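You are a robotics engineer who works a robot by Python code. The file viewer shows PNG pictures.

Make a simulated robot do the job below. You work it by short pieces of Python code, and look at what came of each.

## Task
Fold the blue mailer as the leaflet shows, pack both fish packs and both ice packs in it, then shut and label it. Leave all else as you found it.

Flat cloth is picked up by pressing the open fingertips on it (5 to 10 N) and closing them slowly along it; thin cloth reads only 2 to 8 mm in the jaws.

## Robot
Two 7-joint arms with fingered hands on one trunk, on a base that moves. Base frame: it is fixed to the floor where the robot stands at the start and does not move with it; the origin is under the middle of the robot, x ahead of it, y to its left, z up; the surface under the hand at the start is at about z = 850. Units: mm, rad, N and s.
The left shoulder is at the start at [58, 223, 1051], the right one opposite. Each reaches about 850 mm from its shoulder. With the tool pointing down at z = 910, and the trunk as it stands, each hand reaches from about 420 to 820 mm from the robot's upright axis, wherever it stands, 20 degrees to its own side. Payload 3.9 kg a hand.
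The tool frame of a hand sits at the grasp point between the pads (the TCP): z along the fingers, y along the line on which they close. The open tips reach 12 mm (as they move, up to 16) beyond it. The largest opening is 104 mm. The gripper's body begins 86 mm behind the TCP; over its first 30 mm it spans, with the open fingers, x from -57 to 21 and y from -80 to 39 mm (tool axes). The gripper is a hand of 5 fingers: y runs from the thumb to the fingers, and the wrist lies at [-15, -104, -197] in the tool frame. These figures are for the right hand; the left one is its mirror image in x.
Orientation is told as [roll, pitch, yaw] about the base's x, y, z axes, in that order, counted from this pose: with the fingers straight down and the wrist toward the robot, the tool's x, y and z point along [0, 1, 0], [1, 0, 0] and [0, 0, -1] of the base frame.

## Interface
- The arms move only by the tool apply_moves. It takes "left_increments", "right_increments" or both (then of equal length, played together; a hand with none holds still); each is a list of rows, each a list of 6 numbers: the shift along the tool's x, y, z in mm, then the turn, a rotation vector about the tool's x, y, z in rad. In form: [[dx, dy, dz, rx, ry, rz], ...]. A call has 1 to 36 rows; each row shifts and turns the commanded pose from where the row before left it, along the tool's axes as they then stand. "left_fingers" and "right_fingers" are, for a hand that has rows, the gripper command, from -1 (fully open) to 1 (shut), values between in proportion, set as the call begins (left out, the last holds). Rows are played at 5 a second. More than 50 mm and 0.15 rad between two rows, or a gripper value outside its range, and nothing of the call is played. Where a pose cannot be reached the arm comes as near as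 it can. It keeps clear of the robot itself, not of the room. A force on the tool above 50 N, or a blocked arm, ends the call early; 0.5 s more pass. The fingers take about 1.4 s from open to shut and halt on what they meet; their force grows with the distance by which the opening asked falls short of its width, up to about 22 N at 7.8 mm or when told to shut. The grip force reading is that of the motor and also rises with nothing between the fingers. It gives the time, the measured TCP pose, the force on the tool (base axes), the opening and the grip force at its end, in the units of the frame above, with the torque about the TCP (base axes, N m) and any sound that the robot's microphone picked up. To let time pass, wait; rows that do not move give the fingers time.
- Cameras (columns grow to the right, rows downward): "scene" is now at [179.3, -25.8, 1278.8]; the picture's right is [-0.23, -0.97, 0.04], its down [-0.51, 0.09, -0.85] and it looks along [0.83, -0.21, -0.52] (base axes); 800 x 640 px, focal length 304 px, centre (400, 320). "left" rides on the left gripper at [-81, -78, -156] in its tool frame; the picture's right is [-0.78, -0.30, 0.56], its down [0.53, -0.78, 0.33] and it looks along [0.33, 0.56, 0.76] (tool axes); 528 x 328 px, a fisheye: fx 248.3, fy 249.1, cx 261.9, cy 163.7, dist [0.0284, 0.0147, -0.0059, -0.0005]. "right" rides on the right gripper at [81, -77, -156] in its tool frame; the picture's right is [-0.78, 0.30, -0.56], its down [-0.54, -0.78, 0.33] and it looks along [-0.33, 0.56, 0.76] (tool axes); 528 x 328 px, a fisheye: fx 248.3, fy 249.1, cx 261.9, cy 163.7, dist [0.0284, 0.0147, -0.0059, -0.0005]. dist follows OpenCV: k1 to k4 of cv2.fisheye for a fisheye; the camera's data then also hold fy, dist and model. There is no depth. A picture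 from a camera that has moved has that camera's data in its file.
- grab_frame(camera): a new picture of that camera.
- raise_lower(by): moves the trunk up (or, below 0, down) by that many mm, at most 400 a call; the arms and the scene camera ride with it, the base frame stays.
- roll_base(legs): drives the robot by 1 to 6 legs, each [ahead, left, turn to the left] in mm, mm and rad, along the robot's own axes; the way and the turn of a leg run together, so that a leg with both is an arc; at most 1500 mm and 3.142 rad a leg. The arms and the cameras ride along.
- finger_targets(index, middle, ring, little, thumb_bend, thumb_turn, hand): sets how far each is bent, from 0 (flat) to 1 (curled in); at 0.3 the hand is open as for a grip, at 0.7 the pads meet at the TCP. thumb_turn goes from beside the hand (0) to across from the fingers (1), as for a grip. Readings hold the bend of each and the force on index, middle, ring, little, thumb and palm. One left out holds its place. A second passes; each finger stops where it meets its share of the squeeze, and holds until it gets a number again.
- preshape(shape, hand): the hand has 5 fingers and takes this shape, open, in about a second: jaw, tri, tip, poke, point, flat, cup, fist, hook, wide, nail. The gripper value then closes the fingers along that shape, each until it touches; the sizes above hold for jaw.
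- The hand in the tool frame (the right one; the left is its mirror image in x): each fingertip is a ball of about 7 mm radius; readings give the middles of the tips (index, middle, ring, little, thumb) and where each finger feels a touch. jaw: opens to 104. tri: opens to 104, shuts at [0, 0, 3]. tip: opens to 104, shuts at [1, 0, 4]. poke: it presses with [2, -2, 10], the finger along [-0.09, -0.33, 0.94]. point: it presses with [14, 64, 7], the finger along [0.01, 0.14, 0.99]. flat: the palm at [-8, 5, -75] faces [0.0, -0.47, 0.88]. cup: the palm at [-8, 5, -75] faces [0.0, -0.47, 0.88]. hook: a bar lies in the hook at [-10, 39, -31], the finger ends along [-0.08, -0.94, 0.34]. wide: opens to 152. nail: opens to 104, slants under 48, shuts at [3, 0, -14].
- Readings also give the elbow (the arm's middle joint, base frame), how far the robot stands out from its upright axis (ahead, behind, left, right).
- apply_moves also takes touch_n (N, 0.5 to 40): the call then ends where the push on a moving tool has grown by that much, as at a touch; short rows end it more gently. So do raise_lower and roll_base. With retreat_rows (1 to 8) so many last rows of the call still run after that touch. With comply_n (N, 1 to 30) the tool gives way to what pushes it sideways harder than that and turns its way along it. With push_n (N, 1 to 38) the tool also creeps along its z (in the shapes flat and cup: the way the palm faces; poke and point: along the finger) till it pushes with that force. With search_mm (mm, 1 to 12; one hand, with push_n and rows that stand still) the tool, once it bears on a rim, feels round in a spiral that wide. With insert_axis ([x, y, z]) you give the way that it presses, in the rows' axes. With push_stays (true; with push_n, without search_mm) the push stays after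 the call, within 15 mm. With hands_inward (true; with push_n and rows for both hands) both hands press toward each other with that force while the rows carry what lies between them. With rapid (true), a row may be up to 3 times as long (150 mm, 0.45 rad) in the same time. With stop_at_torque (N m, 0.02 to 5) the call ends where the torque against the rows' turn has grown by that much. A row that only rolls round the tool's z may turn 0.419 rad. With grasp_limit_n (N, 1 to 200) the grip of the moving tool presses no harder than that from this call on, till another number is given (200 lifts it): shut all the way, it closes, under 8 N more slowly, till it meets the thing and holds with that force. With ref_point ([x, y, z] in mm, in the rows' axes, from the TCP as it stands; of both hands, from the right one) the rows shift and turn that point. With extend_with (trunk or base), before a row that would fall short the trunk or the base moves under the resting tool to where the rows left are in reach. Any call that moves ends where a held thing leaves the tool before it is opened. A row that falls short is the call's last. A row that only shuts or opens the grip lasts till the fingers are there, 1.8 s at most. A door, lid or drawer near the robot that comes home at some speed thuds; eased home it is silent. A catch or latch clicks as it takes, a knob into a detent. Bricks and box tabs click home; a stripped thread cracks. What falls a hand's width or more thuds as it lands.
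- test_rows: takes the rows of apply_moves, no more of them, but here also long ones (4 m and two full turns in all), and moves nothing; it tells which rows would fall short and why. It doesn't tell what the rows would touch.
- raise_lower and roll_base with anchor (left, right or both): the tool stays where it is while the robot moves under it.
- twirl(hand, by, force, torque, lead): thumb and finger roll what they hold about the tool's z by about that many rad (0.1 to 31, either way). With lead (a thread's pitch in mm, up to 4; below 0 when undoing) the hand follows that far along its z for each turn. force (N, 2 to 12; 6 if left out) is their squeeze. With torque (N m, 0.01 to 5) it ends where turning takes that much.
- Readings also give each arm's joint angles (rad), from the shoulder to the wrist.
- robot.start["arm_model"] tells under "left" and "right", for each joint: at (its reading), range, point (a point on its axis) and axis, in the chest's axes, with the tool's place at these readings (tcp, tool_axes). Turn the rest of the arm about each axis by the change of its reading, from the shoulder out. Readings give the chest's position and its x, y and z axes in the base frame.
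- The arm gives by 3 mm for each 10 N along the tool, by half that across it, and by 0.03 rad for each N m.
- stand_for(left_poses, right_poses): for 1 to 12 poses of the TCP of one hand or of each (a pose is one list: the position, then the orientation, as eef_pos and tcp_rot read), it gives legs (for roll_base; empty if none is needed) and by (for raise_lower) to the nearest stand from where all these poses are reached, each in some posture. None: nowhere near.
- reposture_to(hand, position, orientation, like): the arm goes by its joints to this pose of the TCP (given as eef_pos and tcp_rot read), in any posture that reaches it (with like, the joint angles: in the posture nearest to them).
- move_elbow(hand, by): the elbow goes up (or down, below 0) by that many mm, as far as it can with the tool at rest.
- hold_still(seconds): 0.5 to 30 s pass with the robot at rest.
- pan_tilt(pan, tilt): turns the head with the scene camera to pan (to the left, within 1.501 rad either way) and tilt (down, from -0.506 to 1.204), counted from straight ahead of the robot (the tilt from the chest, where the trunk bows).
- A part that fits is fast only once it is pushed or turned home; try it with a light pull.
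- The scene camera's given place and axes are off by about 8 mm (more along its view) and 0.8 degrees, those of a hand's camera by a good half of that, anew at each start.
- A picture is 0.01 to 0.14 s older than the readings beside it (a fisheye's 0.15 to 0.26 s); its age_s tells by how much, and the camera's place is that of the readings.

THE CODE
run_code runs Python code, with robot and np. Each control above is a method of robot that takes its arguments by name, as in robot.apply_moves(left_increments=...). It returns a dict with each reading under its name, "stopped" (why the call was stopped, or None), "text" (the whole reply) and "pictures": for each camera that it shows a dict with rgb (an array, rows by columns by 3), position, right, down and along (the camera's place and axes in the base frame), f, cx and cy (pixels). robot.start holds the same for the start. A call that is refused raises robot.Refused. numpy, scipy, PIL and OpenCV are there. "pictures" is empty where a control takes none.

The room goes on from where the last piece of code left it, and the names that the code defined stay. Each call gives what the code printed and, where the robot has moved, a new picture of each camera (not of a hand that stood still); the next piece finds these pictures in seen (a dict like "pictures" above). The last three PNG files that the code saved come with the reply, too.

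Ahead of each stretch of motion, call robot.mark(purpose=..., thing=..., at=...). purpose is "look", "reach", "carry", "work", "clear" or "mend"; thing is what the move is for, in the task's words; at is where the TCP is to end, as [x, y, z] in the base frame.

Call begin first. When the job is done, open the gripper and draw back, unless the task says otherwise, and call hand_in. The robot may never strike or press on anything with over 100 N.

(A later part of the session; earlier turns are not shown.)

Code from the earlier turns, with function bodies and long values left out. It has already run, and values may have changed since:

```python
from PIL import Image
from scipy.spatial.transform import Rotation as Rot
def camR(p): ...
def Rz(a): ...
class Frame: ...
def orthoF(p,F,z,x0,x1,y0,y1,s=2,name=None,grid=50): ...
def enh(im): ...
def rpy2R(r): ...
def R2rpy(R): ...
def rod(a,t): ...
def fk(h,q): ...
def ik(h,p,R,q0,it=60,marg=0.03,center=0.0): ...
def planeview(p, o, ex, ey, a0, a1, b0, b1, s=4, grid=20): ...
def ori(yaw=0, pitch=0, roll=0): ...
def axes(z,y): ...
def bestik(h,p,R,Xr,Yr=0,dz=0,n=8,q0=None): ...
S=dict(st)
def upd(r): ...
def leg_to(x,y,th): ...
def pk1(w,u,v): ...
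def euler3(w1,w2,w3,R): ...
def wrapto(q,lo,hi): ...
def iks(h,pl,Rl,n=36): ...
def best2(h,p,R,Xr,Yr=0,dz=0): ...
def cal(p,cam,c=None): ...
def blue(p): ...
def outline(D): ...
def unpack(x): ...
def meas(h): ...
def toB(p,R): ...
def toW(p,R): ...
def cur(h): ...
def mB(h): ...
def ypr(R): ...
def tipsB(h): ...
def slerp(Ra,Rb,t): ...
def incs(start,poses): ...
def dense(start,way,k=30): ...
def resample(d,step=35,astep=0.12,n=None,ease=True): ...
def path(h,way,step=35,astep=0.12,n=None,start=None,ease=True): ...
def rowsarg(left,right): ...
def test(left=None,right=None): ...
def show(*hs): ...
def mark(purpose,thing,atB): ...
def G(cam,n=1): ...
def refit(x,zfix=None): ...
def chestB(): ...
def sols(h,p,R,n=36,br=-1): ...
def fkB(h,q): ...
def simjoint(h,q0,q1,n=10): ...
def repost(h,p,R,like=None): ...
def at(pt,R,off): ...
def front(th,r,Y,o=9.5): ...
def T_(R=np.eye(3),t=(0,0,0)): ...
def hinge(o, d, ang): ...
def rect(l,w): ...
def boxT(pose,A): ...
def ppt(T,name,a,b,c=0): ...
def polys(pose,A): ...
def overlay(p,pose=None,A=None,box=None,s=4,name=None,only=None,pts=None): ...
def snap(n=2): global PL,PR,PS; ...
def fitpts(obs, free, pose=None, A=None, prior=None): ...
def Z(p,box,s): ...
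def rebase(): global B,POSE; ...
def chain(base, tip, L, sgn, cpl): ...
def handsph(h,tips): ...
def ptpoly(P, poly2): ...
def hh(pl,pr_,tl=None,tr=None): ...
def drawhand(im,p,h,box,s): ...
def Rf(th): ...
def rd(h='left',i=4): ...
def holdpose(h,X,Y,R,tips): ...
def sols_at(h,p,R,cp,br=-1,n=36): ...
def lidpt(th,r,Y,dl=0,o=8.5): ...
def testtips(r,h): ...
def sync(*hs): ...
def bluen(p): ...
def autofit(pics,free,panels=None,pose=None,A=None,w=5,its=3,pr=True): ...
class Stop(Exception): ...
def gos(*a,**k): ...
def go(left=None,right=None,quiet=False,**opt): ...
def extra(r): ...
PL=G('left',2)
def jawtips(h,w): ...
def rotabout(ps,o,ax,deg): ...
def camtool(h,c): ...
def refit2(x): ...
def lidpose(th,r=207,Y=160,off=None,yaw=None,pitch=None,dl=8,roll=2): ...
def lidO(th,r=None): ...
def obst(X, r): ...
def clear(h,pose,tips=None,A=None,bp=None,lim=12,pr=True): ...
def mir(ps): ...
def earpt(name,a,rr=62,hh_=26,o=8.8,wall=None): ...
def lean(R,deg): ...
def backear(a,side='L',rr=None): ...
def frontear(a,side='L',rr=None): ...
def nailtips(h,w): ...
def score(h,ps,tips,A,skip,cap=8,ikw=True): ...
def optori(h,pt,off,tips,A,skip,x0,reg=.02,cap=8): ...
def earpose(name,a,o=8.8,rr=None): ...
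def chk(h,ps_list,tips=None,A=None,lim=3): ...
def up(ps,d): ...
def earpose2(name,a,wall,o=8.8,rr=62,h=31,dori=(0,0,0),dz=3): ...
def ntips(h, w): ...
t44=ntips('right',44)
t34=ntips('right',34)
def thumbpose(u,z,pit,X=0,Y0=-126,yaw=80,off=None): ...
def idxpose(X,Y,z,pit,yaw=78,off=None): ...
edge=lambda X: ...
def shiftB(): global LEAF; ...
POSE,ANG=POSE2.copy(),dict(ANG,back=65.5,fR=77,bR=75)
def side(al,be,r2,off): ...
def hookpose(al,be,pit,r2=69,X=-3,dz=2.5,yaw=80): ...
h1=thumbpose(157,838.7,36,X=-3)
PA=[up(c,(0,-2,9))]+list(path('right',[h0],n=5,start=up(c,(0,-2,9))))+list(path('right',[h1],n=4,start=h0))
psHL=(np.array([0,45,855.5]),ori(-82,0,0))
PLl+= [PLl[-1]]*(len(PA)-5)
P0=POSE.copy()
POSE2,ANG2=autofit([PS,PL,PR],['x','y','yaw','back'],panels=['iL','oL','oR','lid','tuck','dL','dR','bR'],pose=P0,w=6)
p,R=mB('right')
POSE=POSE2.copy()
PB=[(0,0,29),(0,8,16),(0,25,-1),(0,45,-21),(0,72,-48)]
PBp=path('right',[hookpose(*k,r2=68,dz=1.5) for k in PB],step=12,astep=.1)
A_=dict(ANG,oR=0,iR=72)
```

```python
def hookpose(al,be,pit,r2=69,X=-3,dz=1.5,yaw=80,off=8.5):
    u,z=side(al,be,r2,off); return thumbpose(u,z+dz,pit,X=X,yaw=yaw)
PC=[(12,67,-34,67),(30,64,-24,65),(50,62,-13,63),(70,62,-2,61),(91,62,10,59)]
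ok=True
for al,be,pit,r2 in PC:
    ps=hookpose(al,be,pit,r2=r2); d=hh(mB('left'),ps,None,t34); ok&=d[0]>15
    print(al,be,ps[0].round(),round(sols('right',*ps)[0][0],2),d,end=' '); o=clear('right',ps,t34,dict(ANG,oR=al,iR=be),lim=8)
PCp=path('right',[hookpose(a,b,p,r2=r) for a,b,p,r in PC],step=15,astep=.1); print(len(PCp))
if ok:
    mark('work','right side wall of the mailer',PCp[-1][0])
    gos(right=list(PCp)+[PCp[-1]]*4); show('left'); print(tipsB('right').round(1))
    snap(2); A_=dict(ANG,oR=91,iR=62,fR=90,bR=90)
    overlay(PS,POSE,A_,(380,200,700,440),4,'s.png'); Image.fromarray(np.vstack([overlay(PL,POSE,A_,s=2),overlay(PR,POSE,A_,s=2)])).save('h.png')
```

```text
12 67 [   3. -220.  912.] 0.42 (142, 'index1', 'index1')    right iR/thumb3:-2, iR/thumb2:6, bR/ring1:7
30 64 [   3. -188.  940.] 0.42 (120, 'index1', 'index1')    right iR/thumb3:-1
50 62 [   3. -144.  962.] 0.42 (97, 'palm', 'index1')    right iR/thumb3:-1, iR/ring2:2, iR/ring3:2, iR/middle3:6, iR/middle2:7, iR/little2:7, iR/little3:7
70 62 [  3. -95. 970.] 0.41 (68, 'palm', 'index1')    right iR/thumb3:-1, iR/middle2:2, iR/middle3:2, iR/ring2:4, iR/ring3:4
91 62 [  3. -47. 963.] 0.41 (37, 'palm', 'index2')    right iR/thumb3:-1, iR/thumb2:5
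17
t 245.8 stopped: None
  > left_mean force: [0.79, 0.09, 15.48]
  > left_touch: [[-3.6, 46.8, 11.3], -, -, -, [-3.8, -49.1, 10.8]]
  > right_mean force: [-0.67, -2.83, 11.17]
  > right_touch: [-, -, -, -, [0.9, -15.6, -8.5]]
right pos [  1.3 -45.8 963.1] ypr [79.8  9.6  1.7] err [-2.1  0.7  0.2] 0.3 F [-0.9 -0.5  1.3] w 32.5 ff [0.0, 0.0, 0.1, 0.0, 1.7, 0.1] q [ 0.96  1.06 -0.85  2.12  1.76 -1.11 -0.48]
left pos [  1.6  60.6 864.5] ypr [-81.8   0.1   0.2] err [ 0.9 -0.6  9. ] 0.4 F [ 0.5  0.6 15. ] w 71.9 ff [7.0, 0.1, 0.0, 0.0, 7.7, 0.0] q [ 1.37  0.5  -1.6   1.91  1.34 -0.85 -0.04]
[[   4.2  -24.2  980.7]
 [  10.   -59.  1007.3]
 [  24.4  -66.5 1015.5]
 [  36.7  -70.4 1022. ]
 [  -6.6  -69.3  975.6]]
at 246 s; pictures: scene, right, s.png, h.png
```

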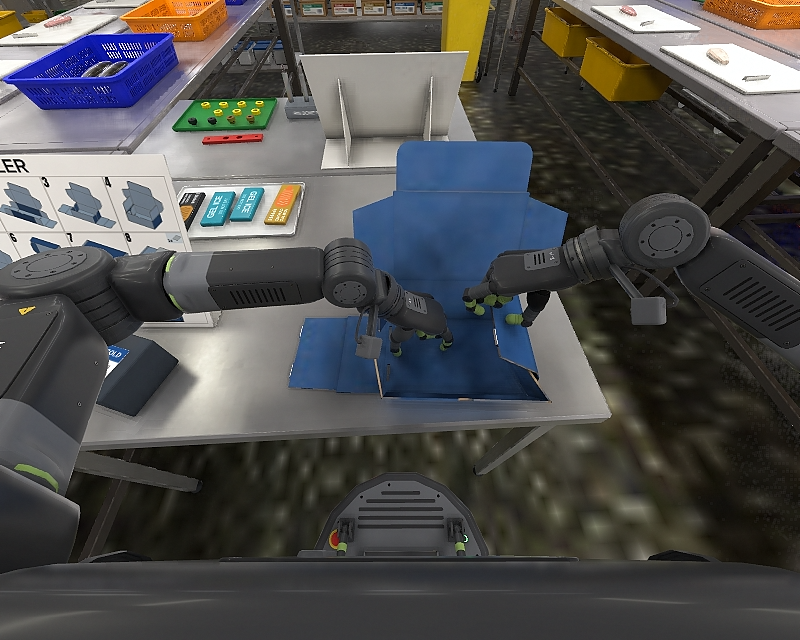

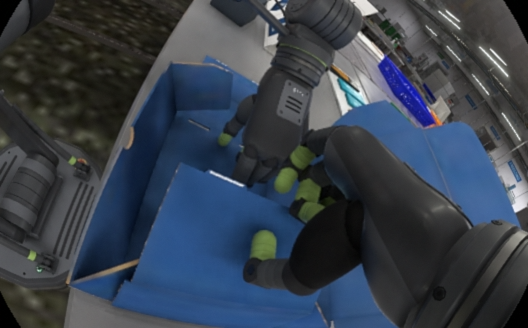

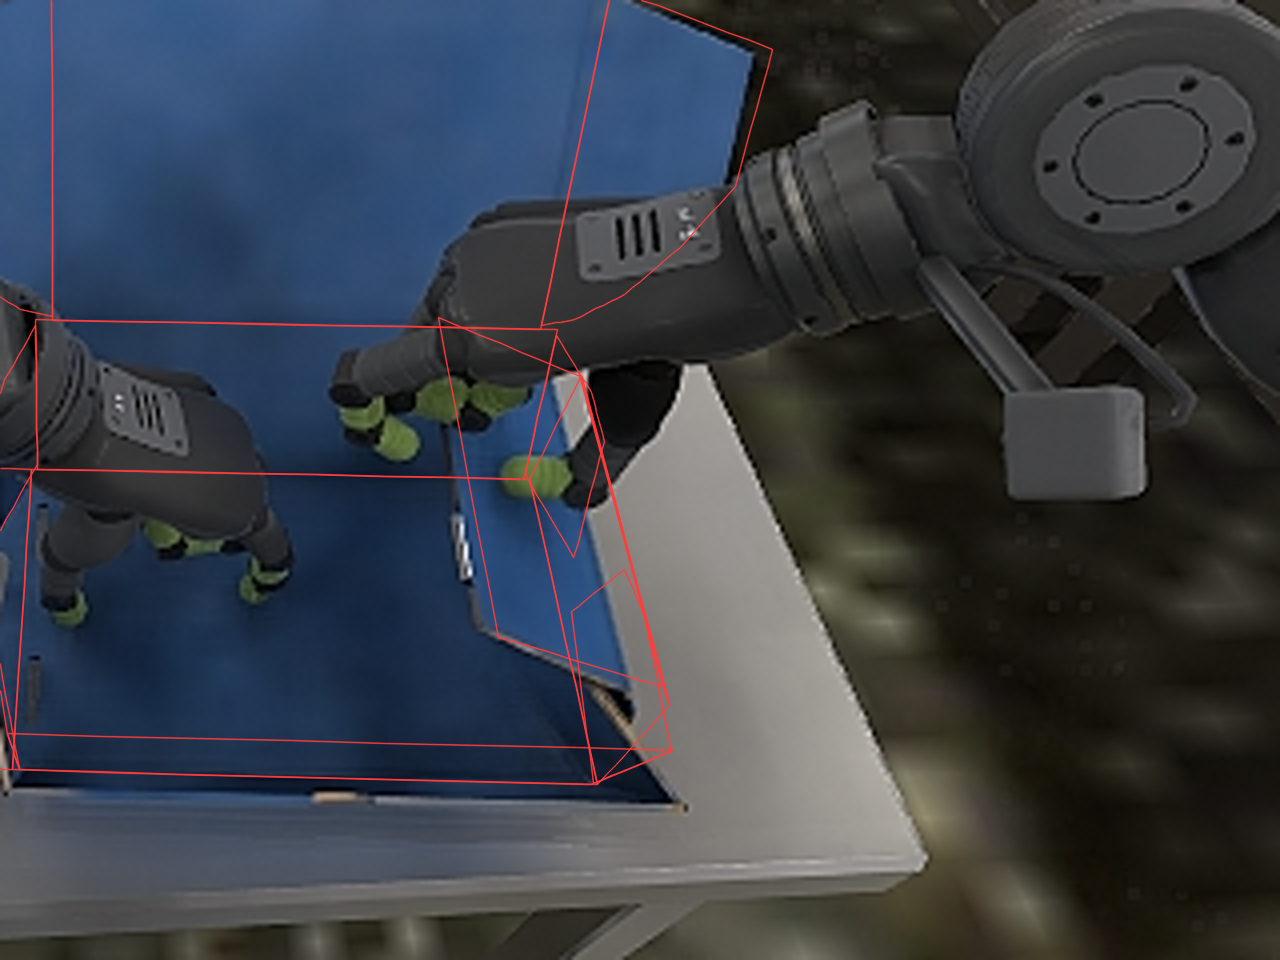

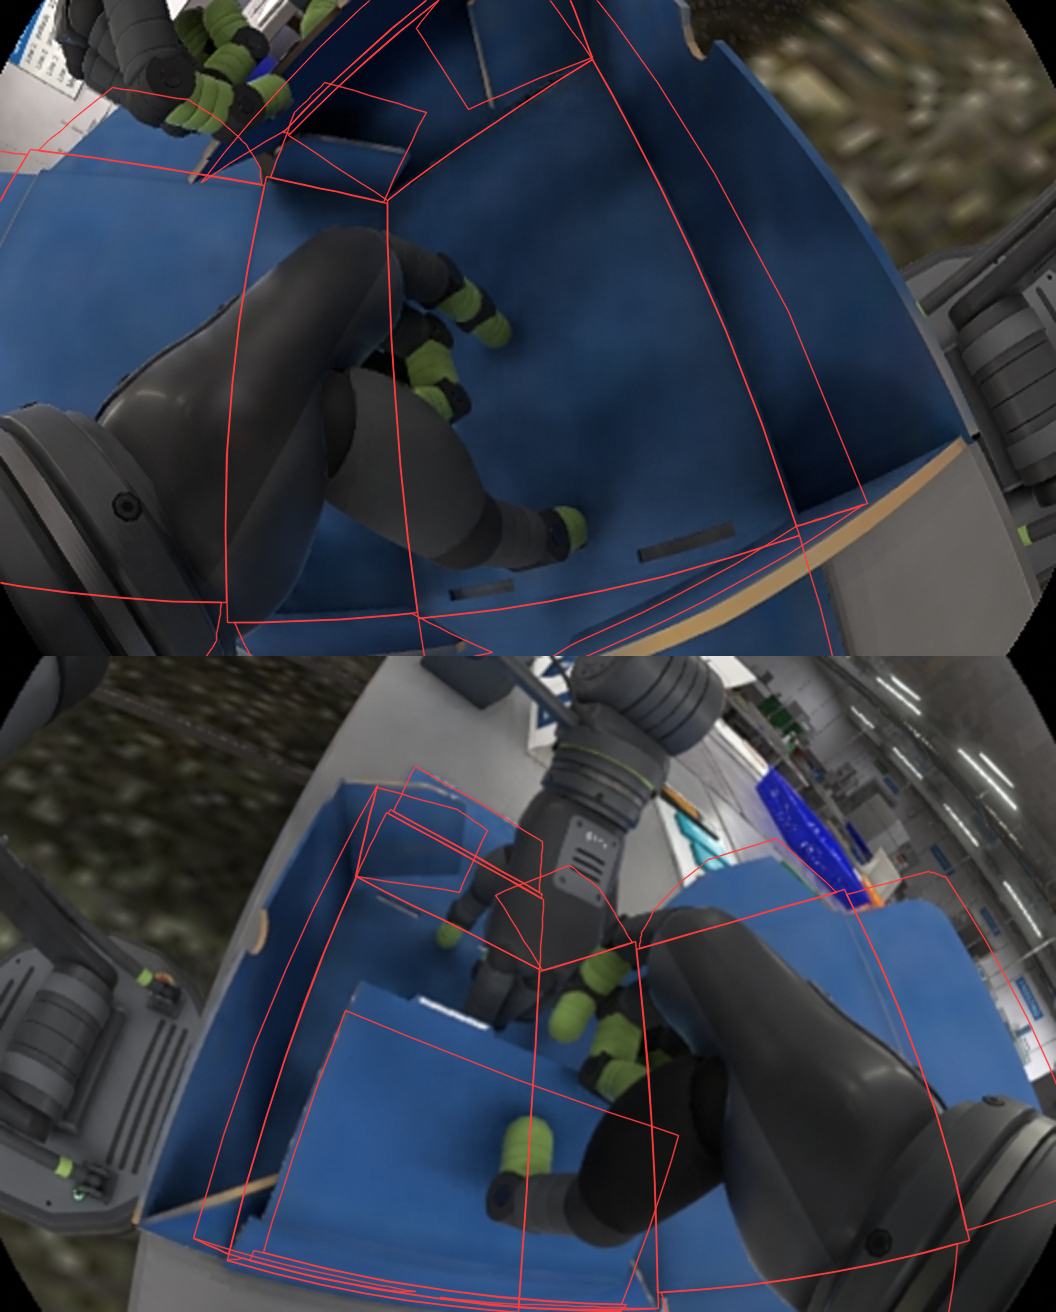

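```python
zs=Z(PS,(380,200),4); zr=Z(PR,(0,-328),2); zl=Z(PL,(0,0),2)
_,A2=fitpts([zs(683,807,'front',81,123),zs(483,627,'iR',80,-75),zr(360,985,'iR',80,-75),zr(137,1222,'front',81,123),zs(630,690,'iR',0,-75)],['front','oR','iR'],A=dict(ANG,front=62,oR=97,iR=52))
_,A3=autofit([PS,PL,PR],['back','lid'],panels=['lid','tuck','dL','dR'],A=dict(A2,back=59),w=7)
tJ=jawtips('left',104)
for yaw in (-10,0,10):
  for pit in (0,-12):
    for roll in (0,-15,15):
        s=sols('left',np.array([0,138,935.]),ori(yaw,pit,roll)); print(yaw,pit,roll,(round(s[0][0],2),s[0][1].round(2)) if s else None)
print(chestB()[0])
```

```text
{'front': 63.7, 'oR': 98.7, 'iR': 47.8} res [0.9 0.5 0.9 1.5 0.7]
autofit 43 med 0.39 {'back': 61.5, 'lid': -2.8}
-10 0 0 (np.float64(0.21), array([ 1.27,  0.52, -1.35,  2.3 ,  0.72, -1.73,  1.39]))
-10 0 -15 (np.float64(0.17), array([ 0.84,  0.54, -0.9 ,  2.34,  0.65, -1.65,  1.16]))
-10 0 15 (np.float64(0.29), array([ 1.8 ,  0.31, -1.85,  2.22,  0.96, -1.62,  1.67]))
-10 -12 0 (np.float64(0.36), array([ 1.45,  0.51, -1.44,  2.15,  1.04, -1.62,  1.39]))
-10 -12 -15 (np.float64(0.31), array([ 1.04,  0.56, -1.01,  2.2 ,  0.94, -1.65,  1.25]))
-10 -12 15 (np.float64(0.43), array([ 1.79,  0.32, -1.79,  2.08,  1.18, -1.56,  1.47]))
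0 0 0 (np.float64(0.23), array([ 1.46,  0.47, -1.54,  2.28,  0.8 , -1.74,  1.7 ]))
0 0 -15 (np.float64(0.15), array([ 0.87,  0.51, -0.97,  2.36,  0.55, -1.77,  1.36]))
0 0 15 (np.float64(0.35), array([ 1.93,  0.21, -1.96,  2.17,  1.11, -1.58,  1.89]))
0 -12 0 (np.float64(0.37), array([ 1.63,  0.48, -1.62,  2.15,  1.12, -1.56,  1.65]))
0 -12 -15 (np.float64(0.28), array([ 1.05,  0.55, -1.05,  2.23,  0.87, -1.72,  1.45]))
0 -12 15 (np.float64(0.47), array([ 1.93,  0.25, -1.92,  2.04,  1.31, -1.49,  1.67]))
10 0 0 (np.float64(0.27), array([ 1.64,  0.4 , -1.7 ,  2.25,  0.92, -1.73,  1.98]))
10 0 -15 (np.float64(0.15), array([ 1.07,  0.52, -1.2 ,  2.36,  0.56, -1.82,  1.7 ]))
10 0 15 (np.float64(0.41), array([ 2.06,  0.1 , -2.06,  2.1 ,  1.28, -1.5 ,  2.05]))
10 -12 0 (np.float64(0.38), array([ 1.79,  0.42, -1.79,  2.13,  1.21, -1.49,  1.89]))
10 -12 -15 (np.float64(0.27), array([ 1.24,  0.58, -1.26,  2.25,  0.9 , -1.68,  1.76]))
10 -12 15 (np.float64(0.52), array([ 2.05,  0.16, -2.04,  2.  ,  1.46, -1.4 ,  1.82]))
[-388.67   87.63 1163.2 ]
at 246 s; pictures: none, as the robot has not moved
```

```python
ANG.update(front=63.7,back=61.5,lid=-2.8)
wr=[hookpose(86,52,13,r2=60),hookpose(72,46,18,r2=67),hookpose(57,41,22,r2=75),thumbpose(66,1016,24),thumbpose(115,1008,22),thumbpose(152,990,20)]
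PRr=path('right',wr,step=24); print(len(PRr))
mark('clear','right side wall of the mailer',PRr[-1][0])
gos(right=PRr,right_fingers=0.2)
snap(2)
A_=dict(ANG,oR=55,iR=40,fR=80,bR=80)
overlay(PS,POSE,A_,(340,130,700,440),4,'s.png'); Image.fromarray(np.vstack([overlay(PL,POSE,A_,s=2),overlay(PR,POSE,A_,s=2)])).save('h.png')
```

```text
11
t 249.6 stopped: None
  > left_touch: [[-3.0, 47.1, 11.0], -, -, -, [-3.6, -48.4, 10.5]]
right pos [   8.  -248.9  983.4] ypr [79.3 19.2  3.5] err [ 1.7  1.5 -0.7] 0.5 F [ 0.4 -0.2  0.9] w 42.4 ff [0.1, 0.0, 0.1, 0.0, 0.0, 0.0] q [ 0.66  1.48 -0.62  1.7   2.45 -1.29 -1.31]
at 250 s; pictures: scene, right, s.png, h.png
```

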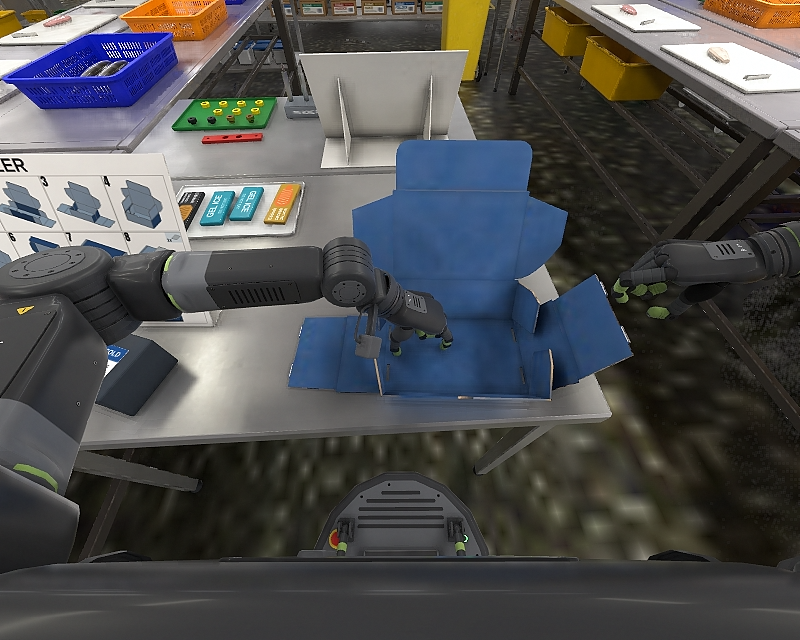

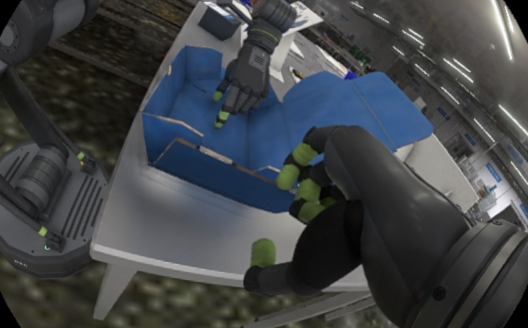

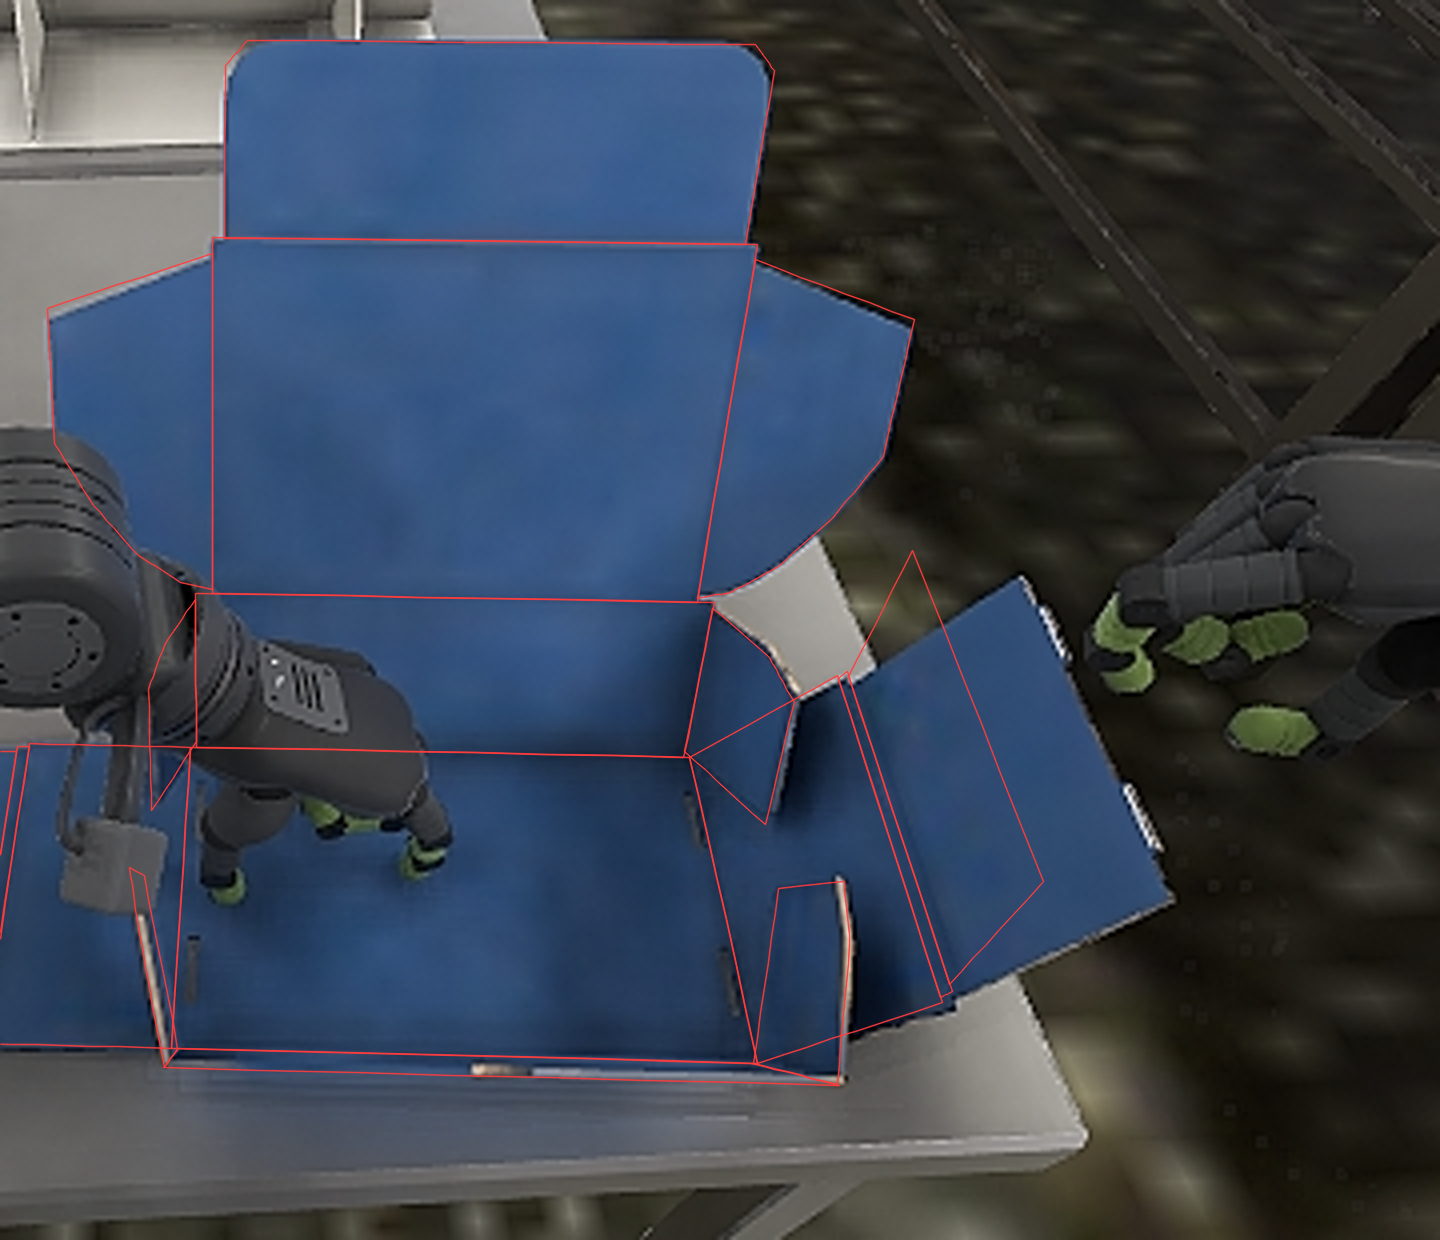

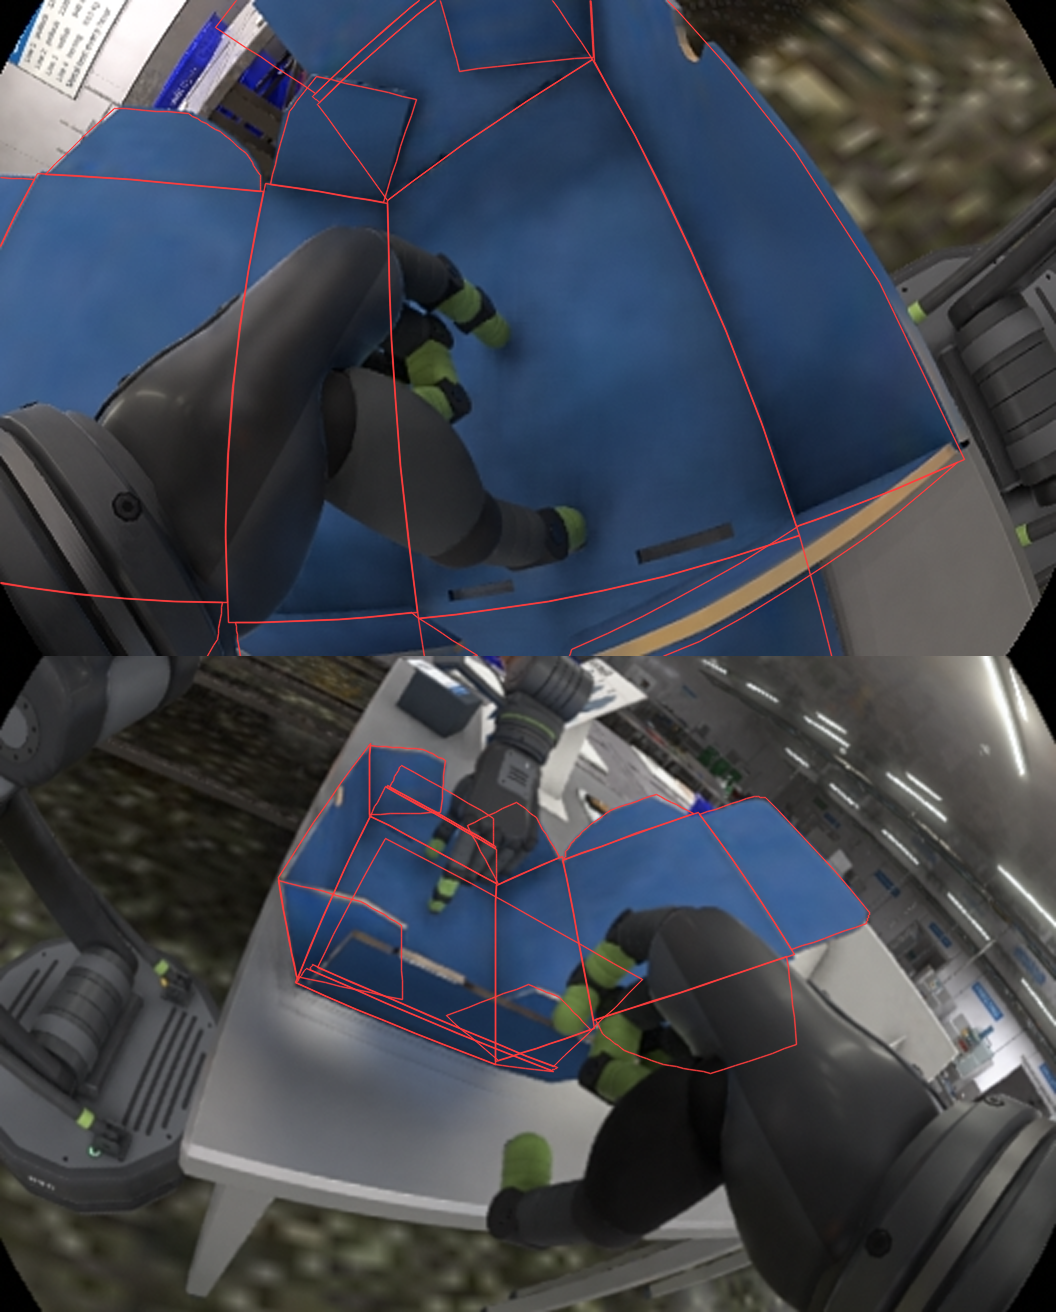

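```python
zs=Z(PS,(340,130),4); zr=Z(PR,(0,-328),2)
_,A2=fitpts([zs(1174,901,'iR',80,-75),zs(1022,577,'iR',80,75),zr(355,932,'iR',80,-75),zs(953,1008,'oR',82,-80),zs(842,1081,'front',81,123),zr(281,881,'front',81,123)],['front','oR','iR'],A=dict(ANG,oR=52,iR=17))
ANG.update(front=A2['front'],oR=A2['oR'],iR=A2['iR'],fR=79,bR=78); print(side(ANG['oR'],ANG['iR'],80,0))
lc=cur('left')
wl=[up(lc,(0,0,45)),(np.array([0,75,960.]),ori(-62,-2,2)),(np.array([2,112,985.]),ori(-30,-3,4)),(np.array([2,136,980.]),ori(0,-3,6))]
PLl=path('left',wl,step=30,astep=.13,start=up(lc,(0,0,6))); n=len(PLl)
RJ=Rot.from_euler('x',np.radians(32)).as_matrix()@ori(85,0,0); tJR=jawtips('right',104)
u,z=side(ANG['oR'],ANG['iR'],64,8.5+22); s0=at((0,-126-u,z),RJ,tJR[1]); print(s0[0],n)
pr_=path('right',[up(s0,(0,-6,14)),s0],n=7); PRr=list(pr_)+[pr_[-1]]*(n-7)
chk('left',PLl[1:],ntips('left',72)); chk('left',PLl[-1:],tJ,lim=15); chk('right',PRr[:7],t44); chk('right',[s0],tJR,lim=15)
r=test(PLl,PRr)
if 'every row is in reach' in r['text']:
    mark('reach','left ears of the mailer, to hold the front and back walls upright',PLl[-1][0])
    gos(PLl,PRr,left_fingers=-0.5)
    for h in ('left','right'): r=upd(robot.preshape(shape='jaw',hand=h)); print(r['stopped'],np.round(S[h+'_fingertips'],1))
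    snap(2)
    overlay(PS,POSE,ANG,(300,130,700,440),3.5,'s.png'); overlay(PL,POSE,ANG,s=3,name='h.png')
```

```text
{'front': 64.9, 'oR': 50.8, 'iR': 12.9} res [0.6 0.7 4.2 0.6 0.6 1.7]
(np.float64(90.45131069451529), np.float64(990.9529513189425))
[ -16.1  -287.87  935.86] 14
every row is in reach
left fingertips at the last pose, as now bent (base frame): [[662.0, -235.0, 974.0], [623.0, -216.0, 1028.0], [626.0, -201.0, 1038.0], [630.0, -190.0, 1045.0], [581.0, -204.0, 979.0]]
right fingertips at the last pose, as now bent (base frame): [[454.0, -590.0, 963.0], [444.0, -635.0, 974.0], [455.0, -649.0, 979.0], [464.0, -658.0, 983.0], [431.0, -634.0, 934.0]]
t 253.6 stopped: None
left pos [  2.  136.8 981. ] ypr [ 0.1 -3.2  6.1] err [0.  0.8 1. ] 0.2 F [-0.2  0.3  0.4] w 76.9 ff [0.0, 0.0, 0.1, 0.0, 0.0, 0.0] q [ 1.69  0.41 -1.57  2.21  1.07 -1.76  1.69]
right pos [ -16.  -287.   935.4] ypr [84.  31.6  3.1] err [ 0.1  0.9 -0.5] 0.3 F [ 0.1 -0.3  0.6] w 42.4 ff [0.0, 0.0, 0.1, 0.0, 0.0, 0.1] q [ 0.48  1.48 -0.7   1.48  2.73 -1.42 -1.75]
None [[ -6.5  59.3   2.6]
 [ 11.5  57.4   4.2]
 [ 26.6  52.2   1.9]
 [ 43.7  48.5 -14.8]
 [ -0.1 -58.1   2. ]]
None [[  6.2  55.6   2.7]
 [-10.7  55.9   3.9]
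 [-28.3  55.3   1. ]
 [-43.6  48.3 -15.2]
 [  1.4 -58.8   2.7]]
at 257 s; pictures: scene, right, left, s.png, h.png
```

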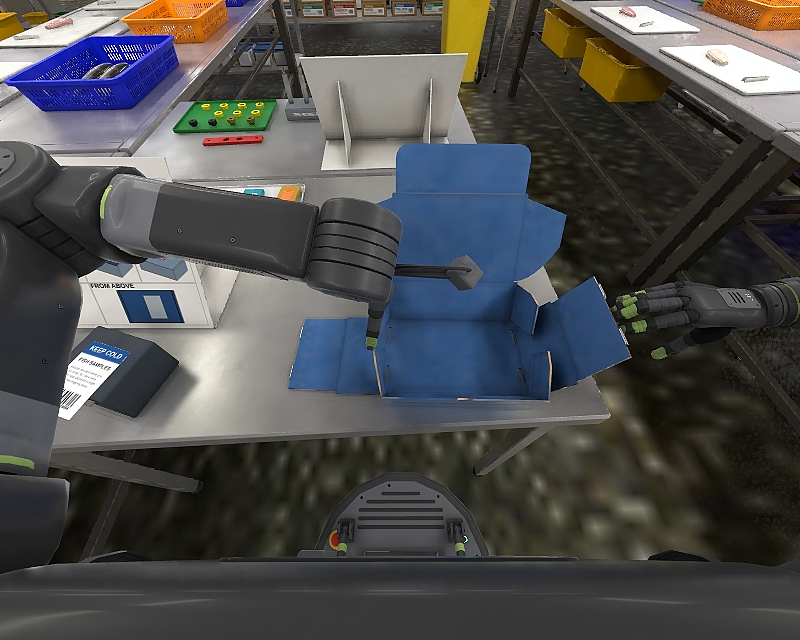

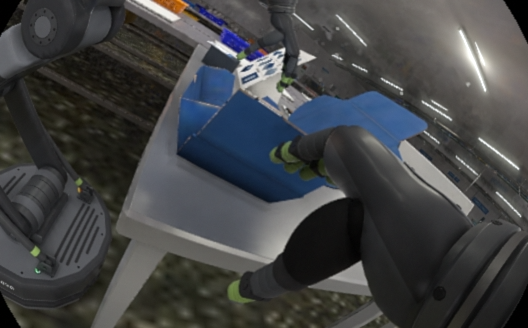

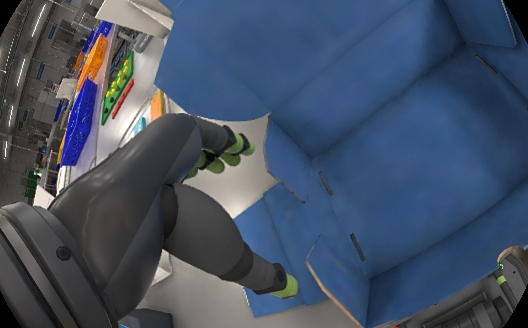

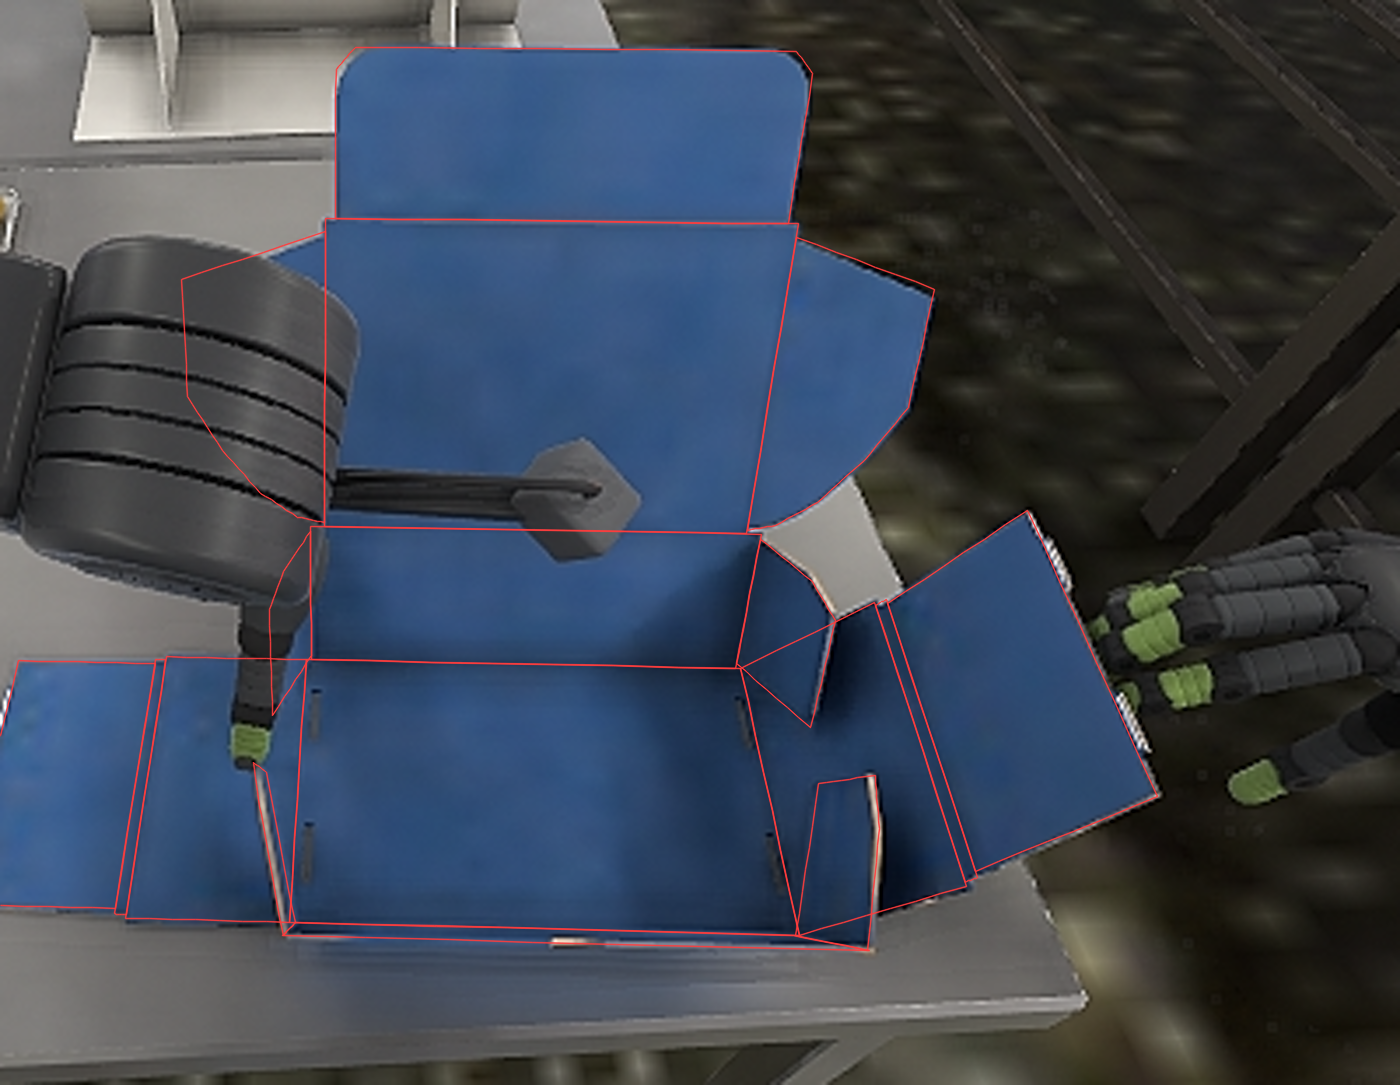

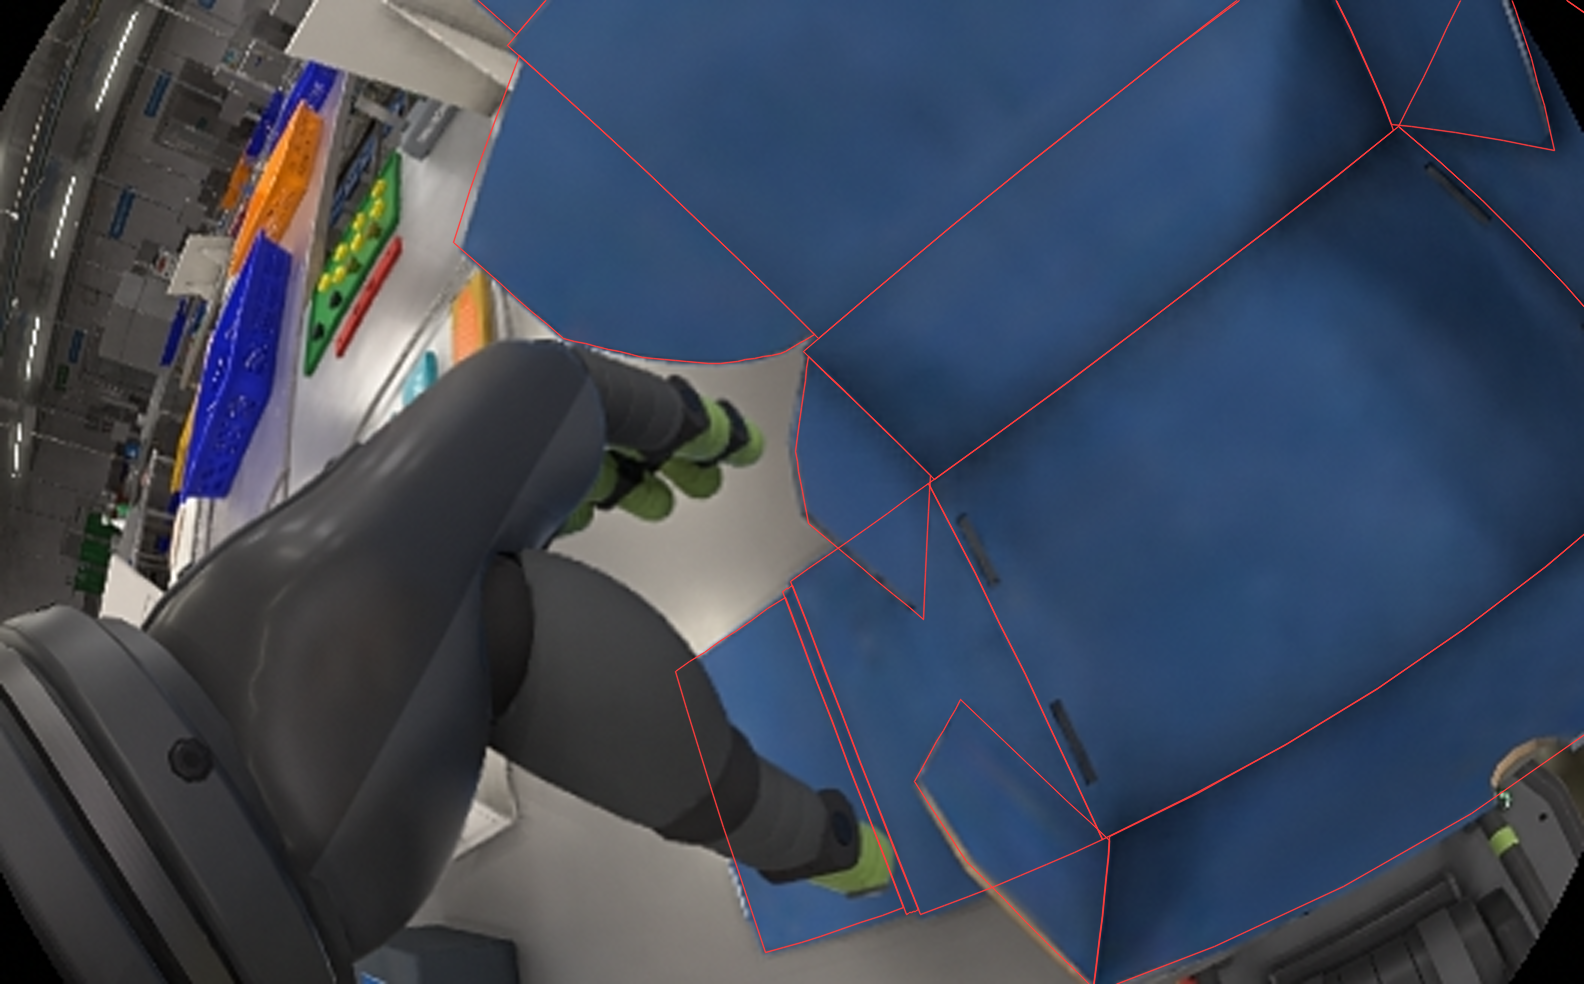

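```python
def earball(name,th,a=64,off=7.5):
    A=dict(ANG); A['front' if name[0]=='f' else 'back']=th; T,poly=boxT(POSE,A); sg=np.sign(poly[name][-1][1])
    b=np.interp(a,[0,52,76],[79,75,64]); return ppt(T,name,a+off*.417,sg*(b+off*.909),0)
def Upose(thf,thb,yaw,lead,roll=7):
    Tp,Fp=earball('fL',thf,off=8),earball('bL',thb,off=7); sp=Fp[0]-Tp[0]
    pit=np.degrees(np.arctan2(Fp[2]-Tp[2]+.5,max(sp,60))); R=ori(yaw,pit,roll)
    return at((Tp+Fp)/2-[0,0,lead],R,(6.5,0,3)),sp
for thf,thb,yaw in [(65,61.5,-7),(72,70,-8),(79,78,-10),(85,85,-13),(91,91,-17)]:
    ps,sp=Upose(thf,thb,yaw,0); print(thf,ps[0].round(1),ypr(ps[1]).round(1),round(sp),earball('fL',thf).round(1),earball('bL',thb).round(1),round(sols('left',*ps)[0][0],2))
u0,_=Upose(65,61.5,-7,-6)
mark('reach','left ears of the mailer, to hold the front and back walls upright',u0[0])
gos(left=path('left',[u0],n=4)); print(tipsB('left').round(1))
snap(2); overlay(PL,POSE,ANG,(150,80,400,328),5,name='h.png',pts=[earball('fL',65,off=0),earball('bL',61.5,off=0)]);
```

```text
65 [  2.  130.8 951. ] [-7.   0.6  7. ] 112 [-53.  138.1 948. ] [ 58.7 137.  949.6] 0.27
72 [  0.6 130.8 946.9] [-8.   0.6  7. ] 86 [-41.4 138.1 944. ] [ 44.4 137.  945.4] 0.26
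79 [ -0.4 130.8 941.2] [-10.    0.4   7. ] 62 [-30.4 138.1 938.6] [ 31.6 137.  939.5] 0.25
85 [ -1.5 130.9 935.1] [-13.   -0.4   7. ] 43 [-21.5 138.1 932.9] [ 21.2 137.  932.9] 0.25
91 [ -1.9 131.  928.5] [-17.   -0.4   7. ] 26 [-13.3 138.1 926.4] [ 13.  137.  926.4] 0.24
t 258.4 stopped: None
left pos [  1.7 130.1 957.6] ypr [-6.8  0.5  7. ] err [-0.3 -0.6  0.6] 0.2 F [ 0.5  0.9 -1. ] w 98.9 ff [0.0, 0.0, 0.0, 0.0, 0.0, 0.0] q [ 1.65  0.41 -1.64  2.26  0.92 -1.69  1.64]
[[ 59.8 117.  954.7]
 [ 61.3 133.8 955.8]
 [ 63.3 149.6 961.7]
 [ 63.  163.5 982.7]
 [-56.  137.2 955.1]]
at 260 s; pictures: scene, left, h.png
```

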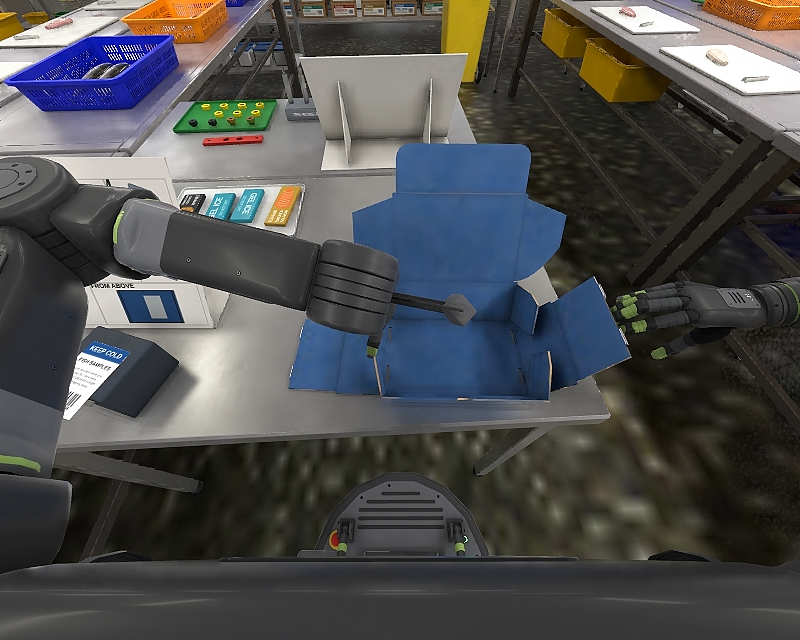

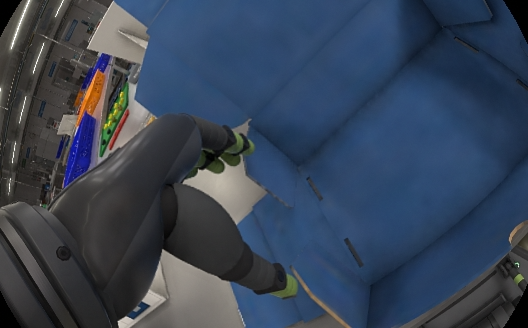

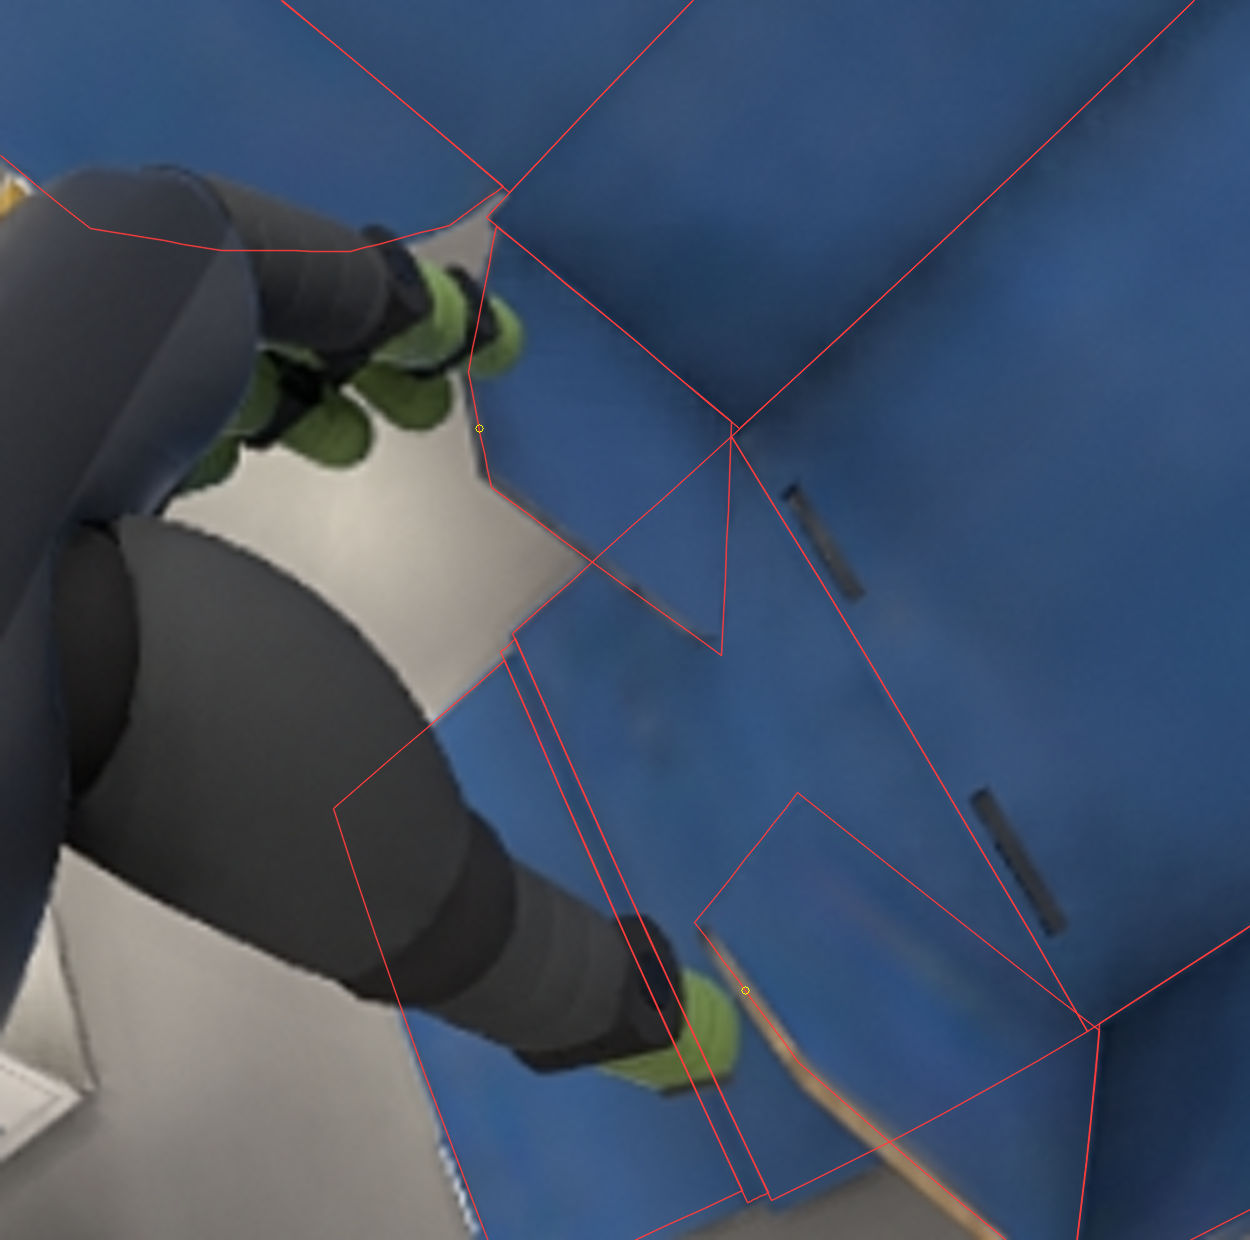

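```python
def Upose(thf,thb,lead,roll=4,yaw=None):
    Tp,Fp=earball('fL',thf,off=8),earball('bL',thb,off=7); sp=Fp[0]-Tp[0]
    if yaw is None: yaw=-np.degrees(np.arctan2(11,max(sp,45)))
    pit=np.degrees(np.arctan2(Fp[2]-Tp[2]+.5,max(sp,60))); R=ori(yaw,pit,roll)
    return at((Tp+Fp)/2+[0,.8,-lead],R,(5.5,0,3))
u1=Upose(65,61.5,3)
mark('work','front and back walls of the mailer',Upose(91,91,5)[0])
gos(left=path('left',[up(u1,(0,0,6)),u1],n=3)); print(tipsB('left').round(1))
ff=S['left_finger forces']
if ff[1]>.5 and ff[4]>.5:
    gos(left=path('left',[Upose(72,70,3.5),Upose(79,78,3.5)],n=4,ease=False),left_fingers=1-47/52); print(tipsB('left').round(1))
snap(2); A_=dict(ANG,front=79,back=78); overlay(PL,POSE,A_,(150,40,450,328),4,name='h.png'); overlay(PS,POSE,A_,(300,130,700,440),3,'s.png');
```

```text
t 261.2 stopped: None
  > left_touch: [-, [8.1, 62.2, 11.6], -, -, -]
left pos [  3.  132.3 951.7] ypr [-5.5  1.1  4.3] err [ 0.8 -0.3  3.3] 0.6 F [-0.3  0.8  5.4] w 97.0 ff [0.1, 4.9, 0.0, 0.0, 0.0, 0.0] q [ 1.62  0.44 -1.64  2.27  0.88 -1.66  1.67]
[[ 61.5 120.3 949.7]
 [ 63.2 138.9 950.3]
 [ 64.2 153.3 955.2]
 [ 63.5 168.2 975.5]
 [-54.7 138.  948.6]]
at 263 s; pictures: scene, left, h.png, s.png
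```

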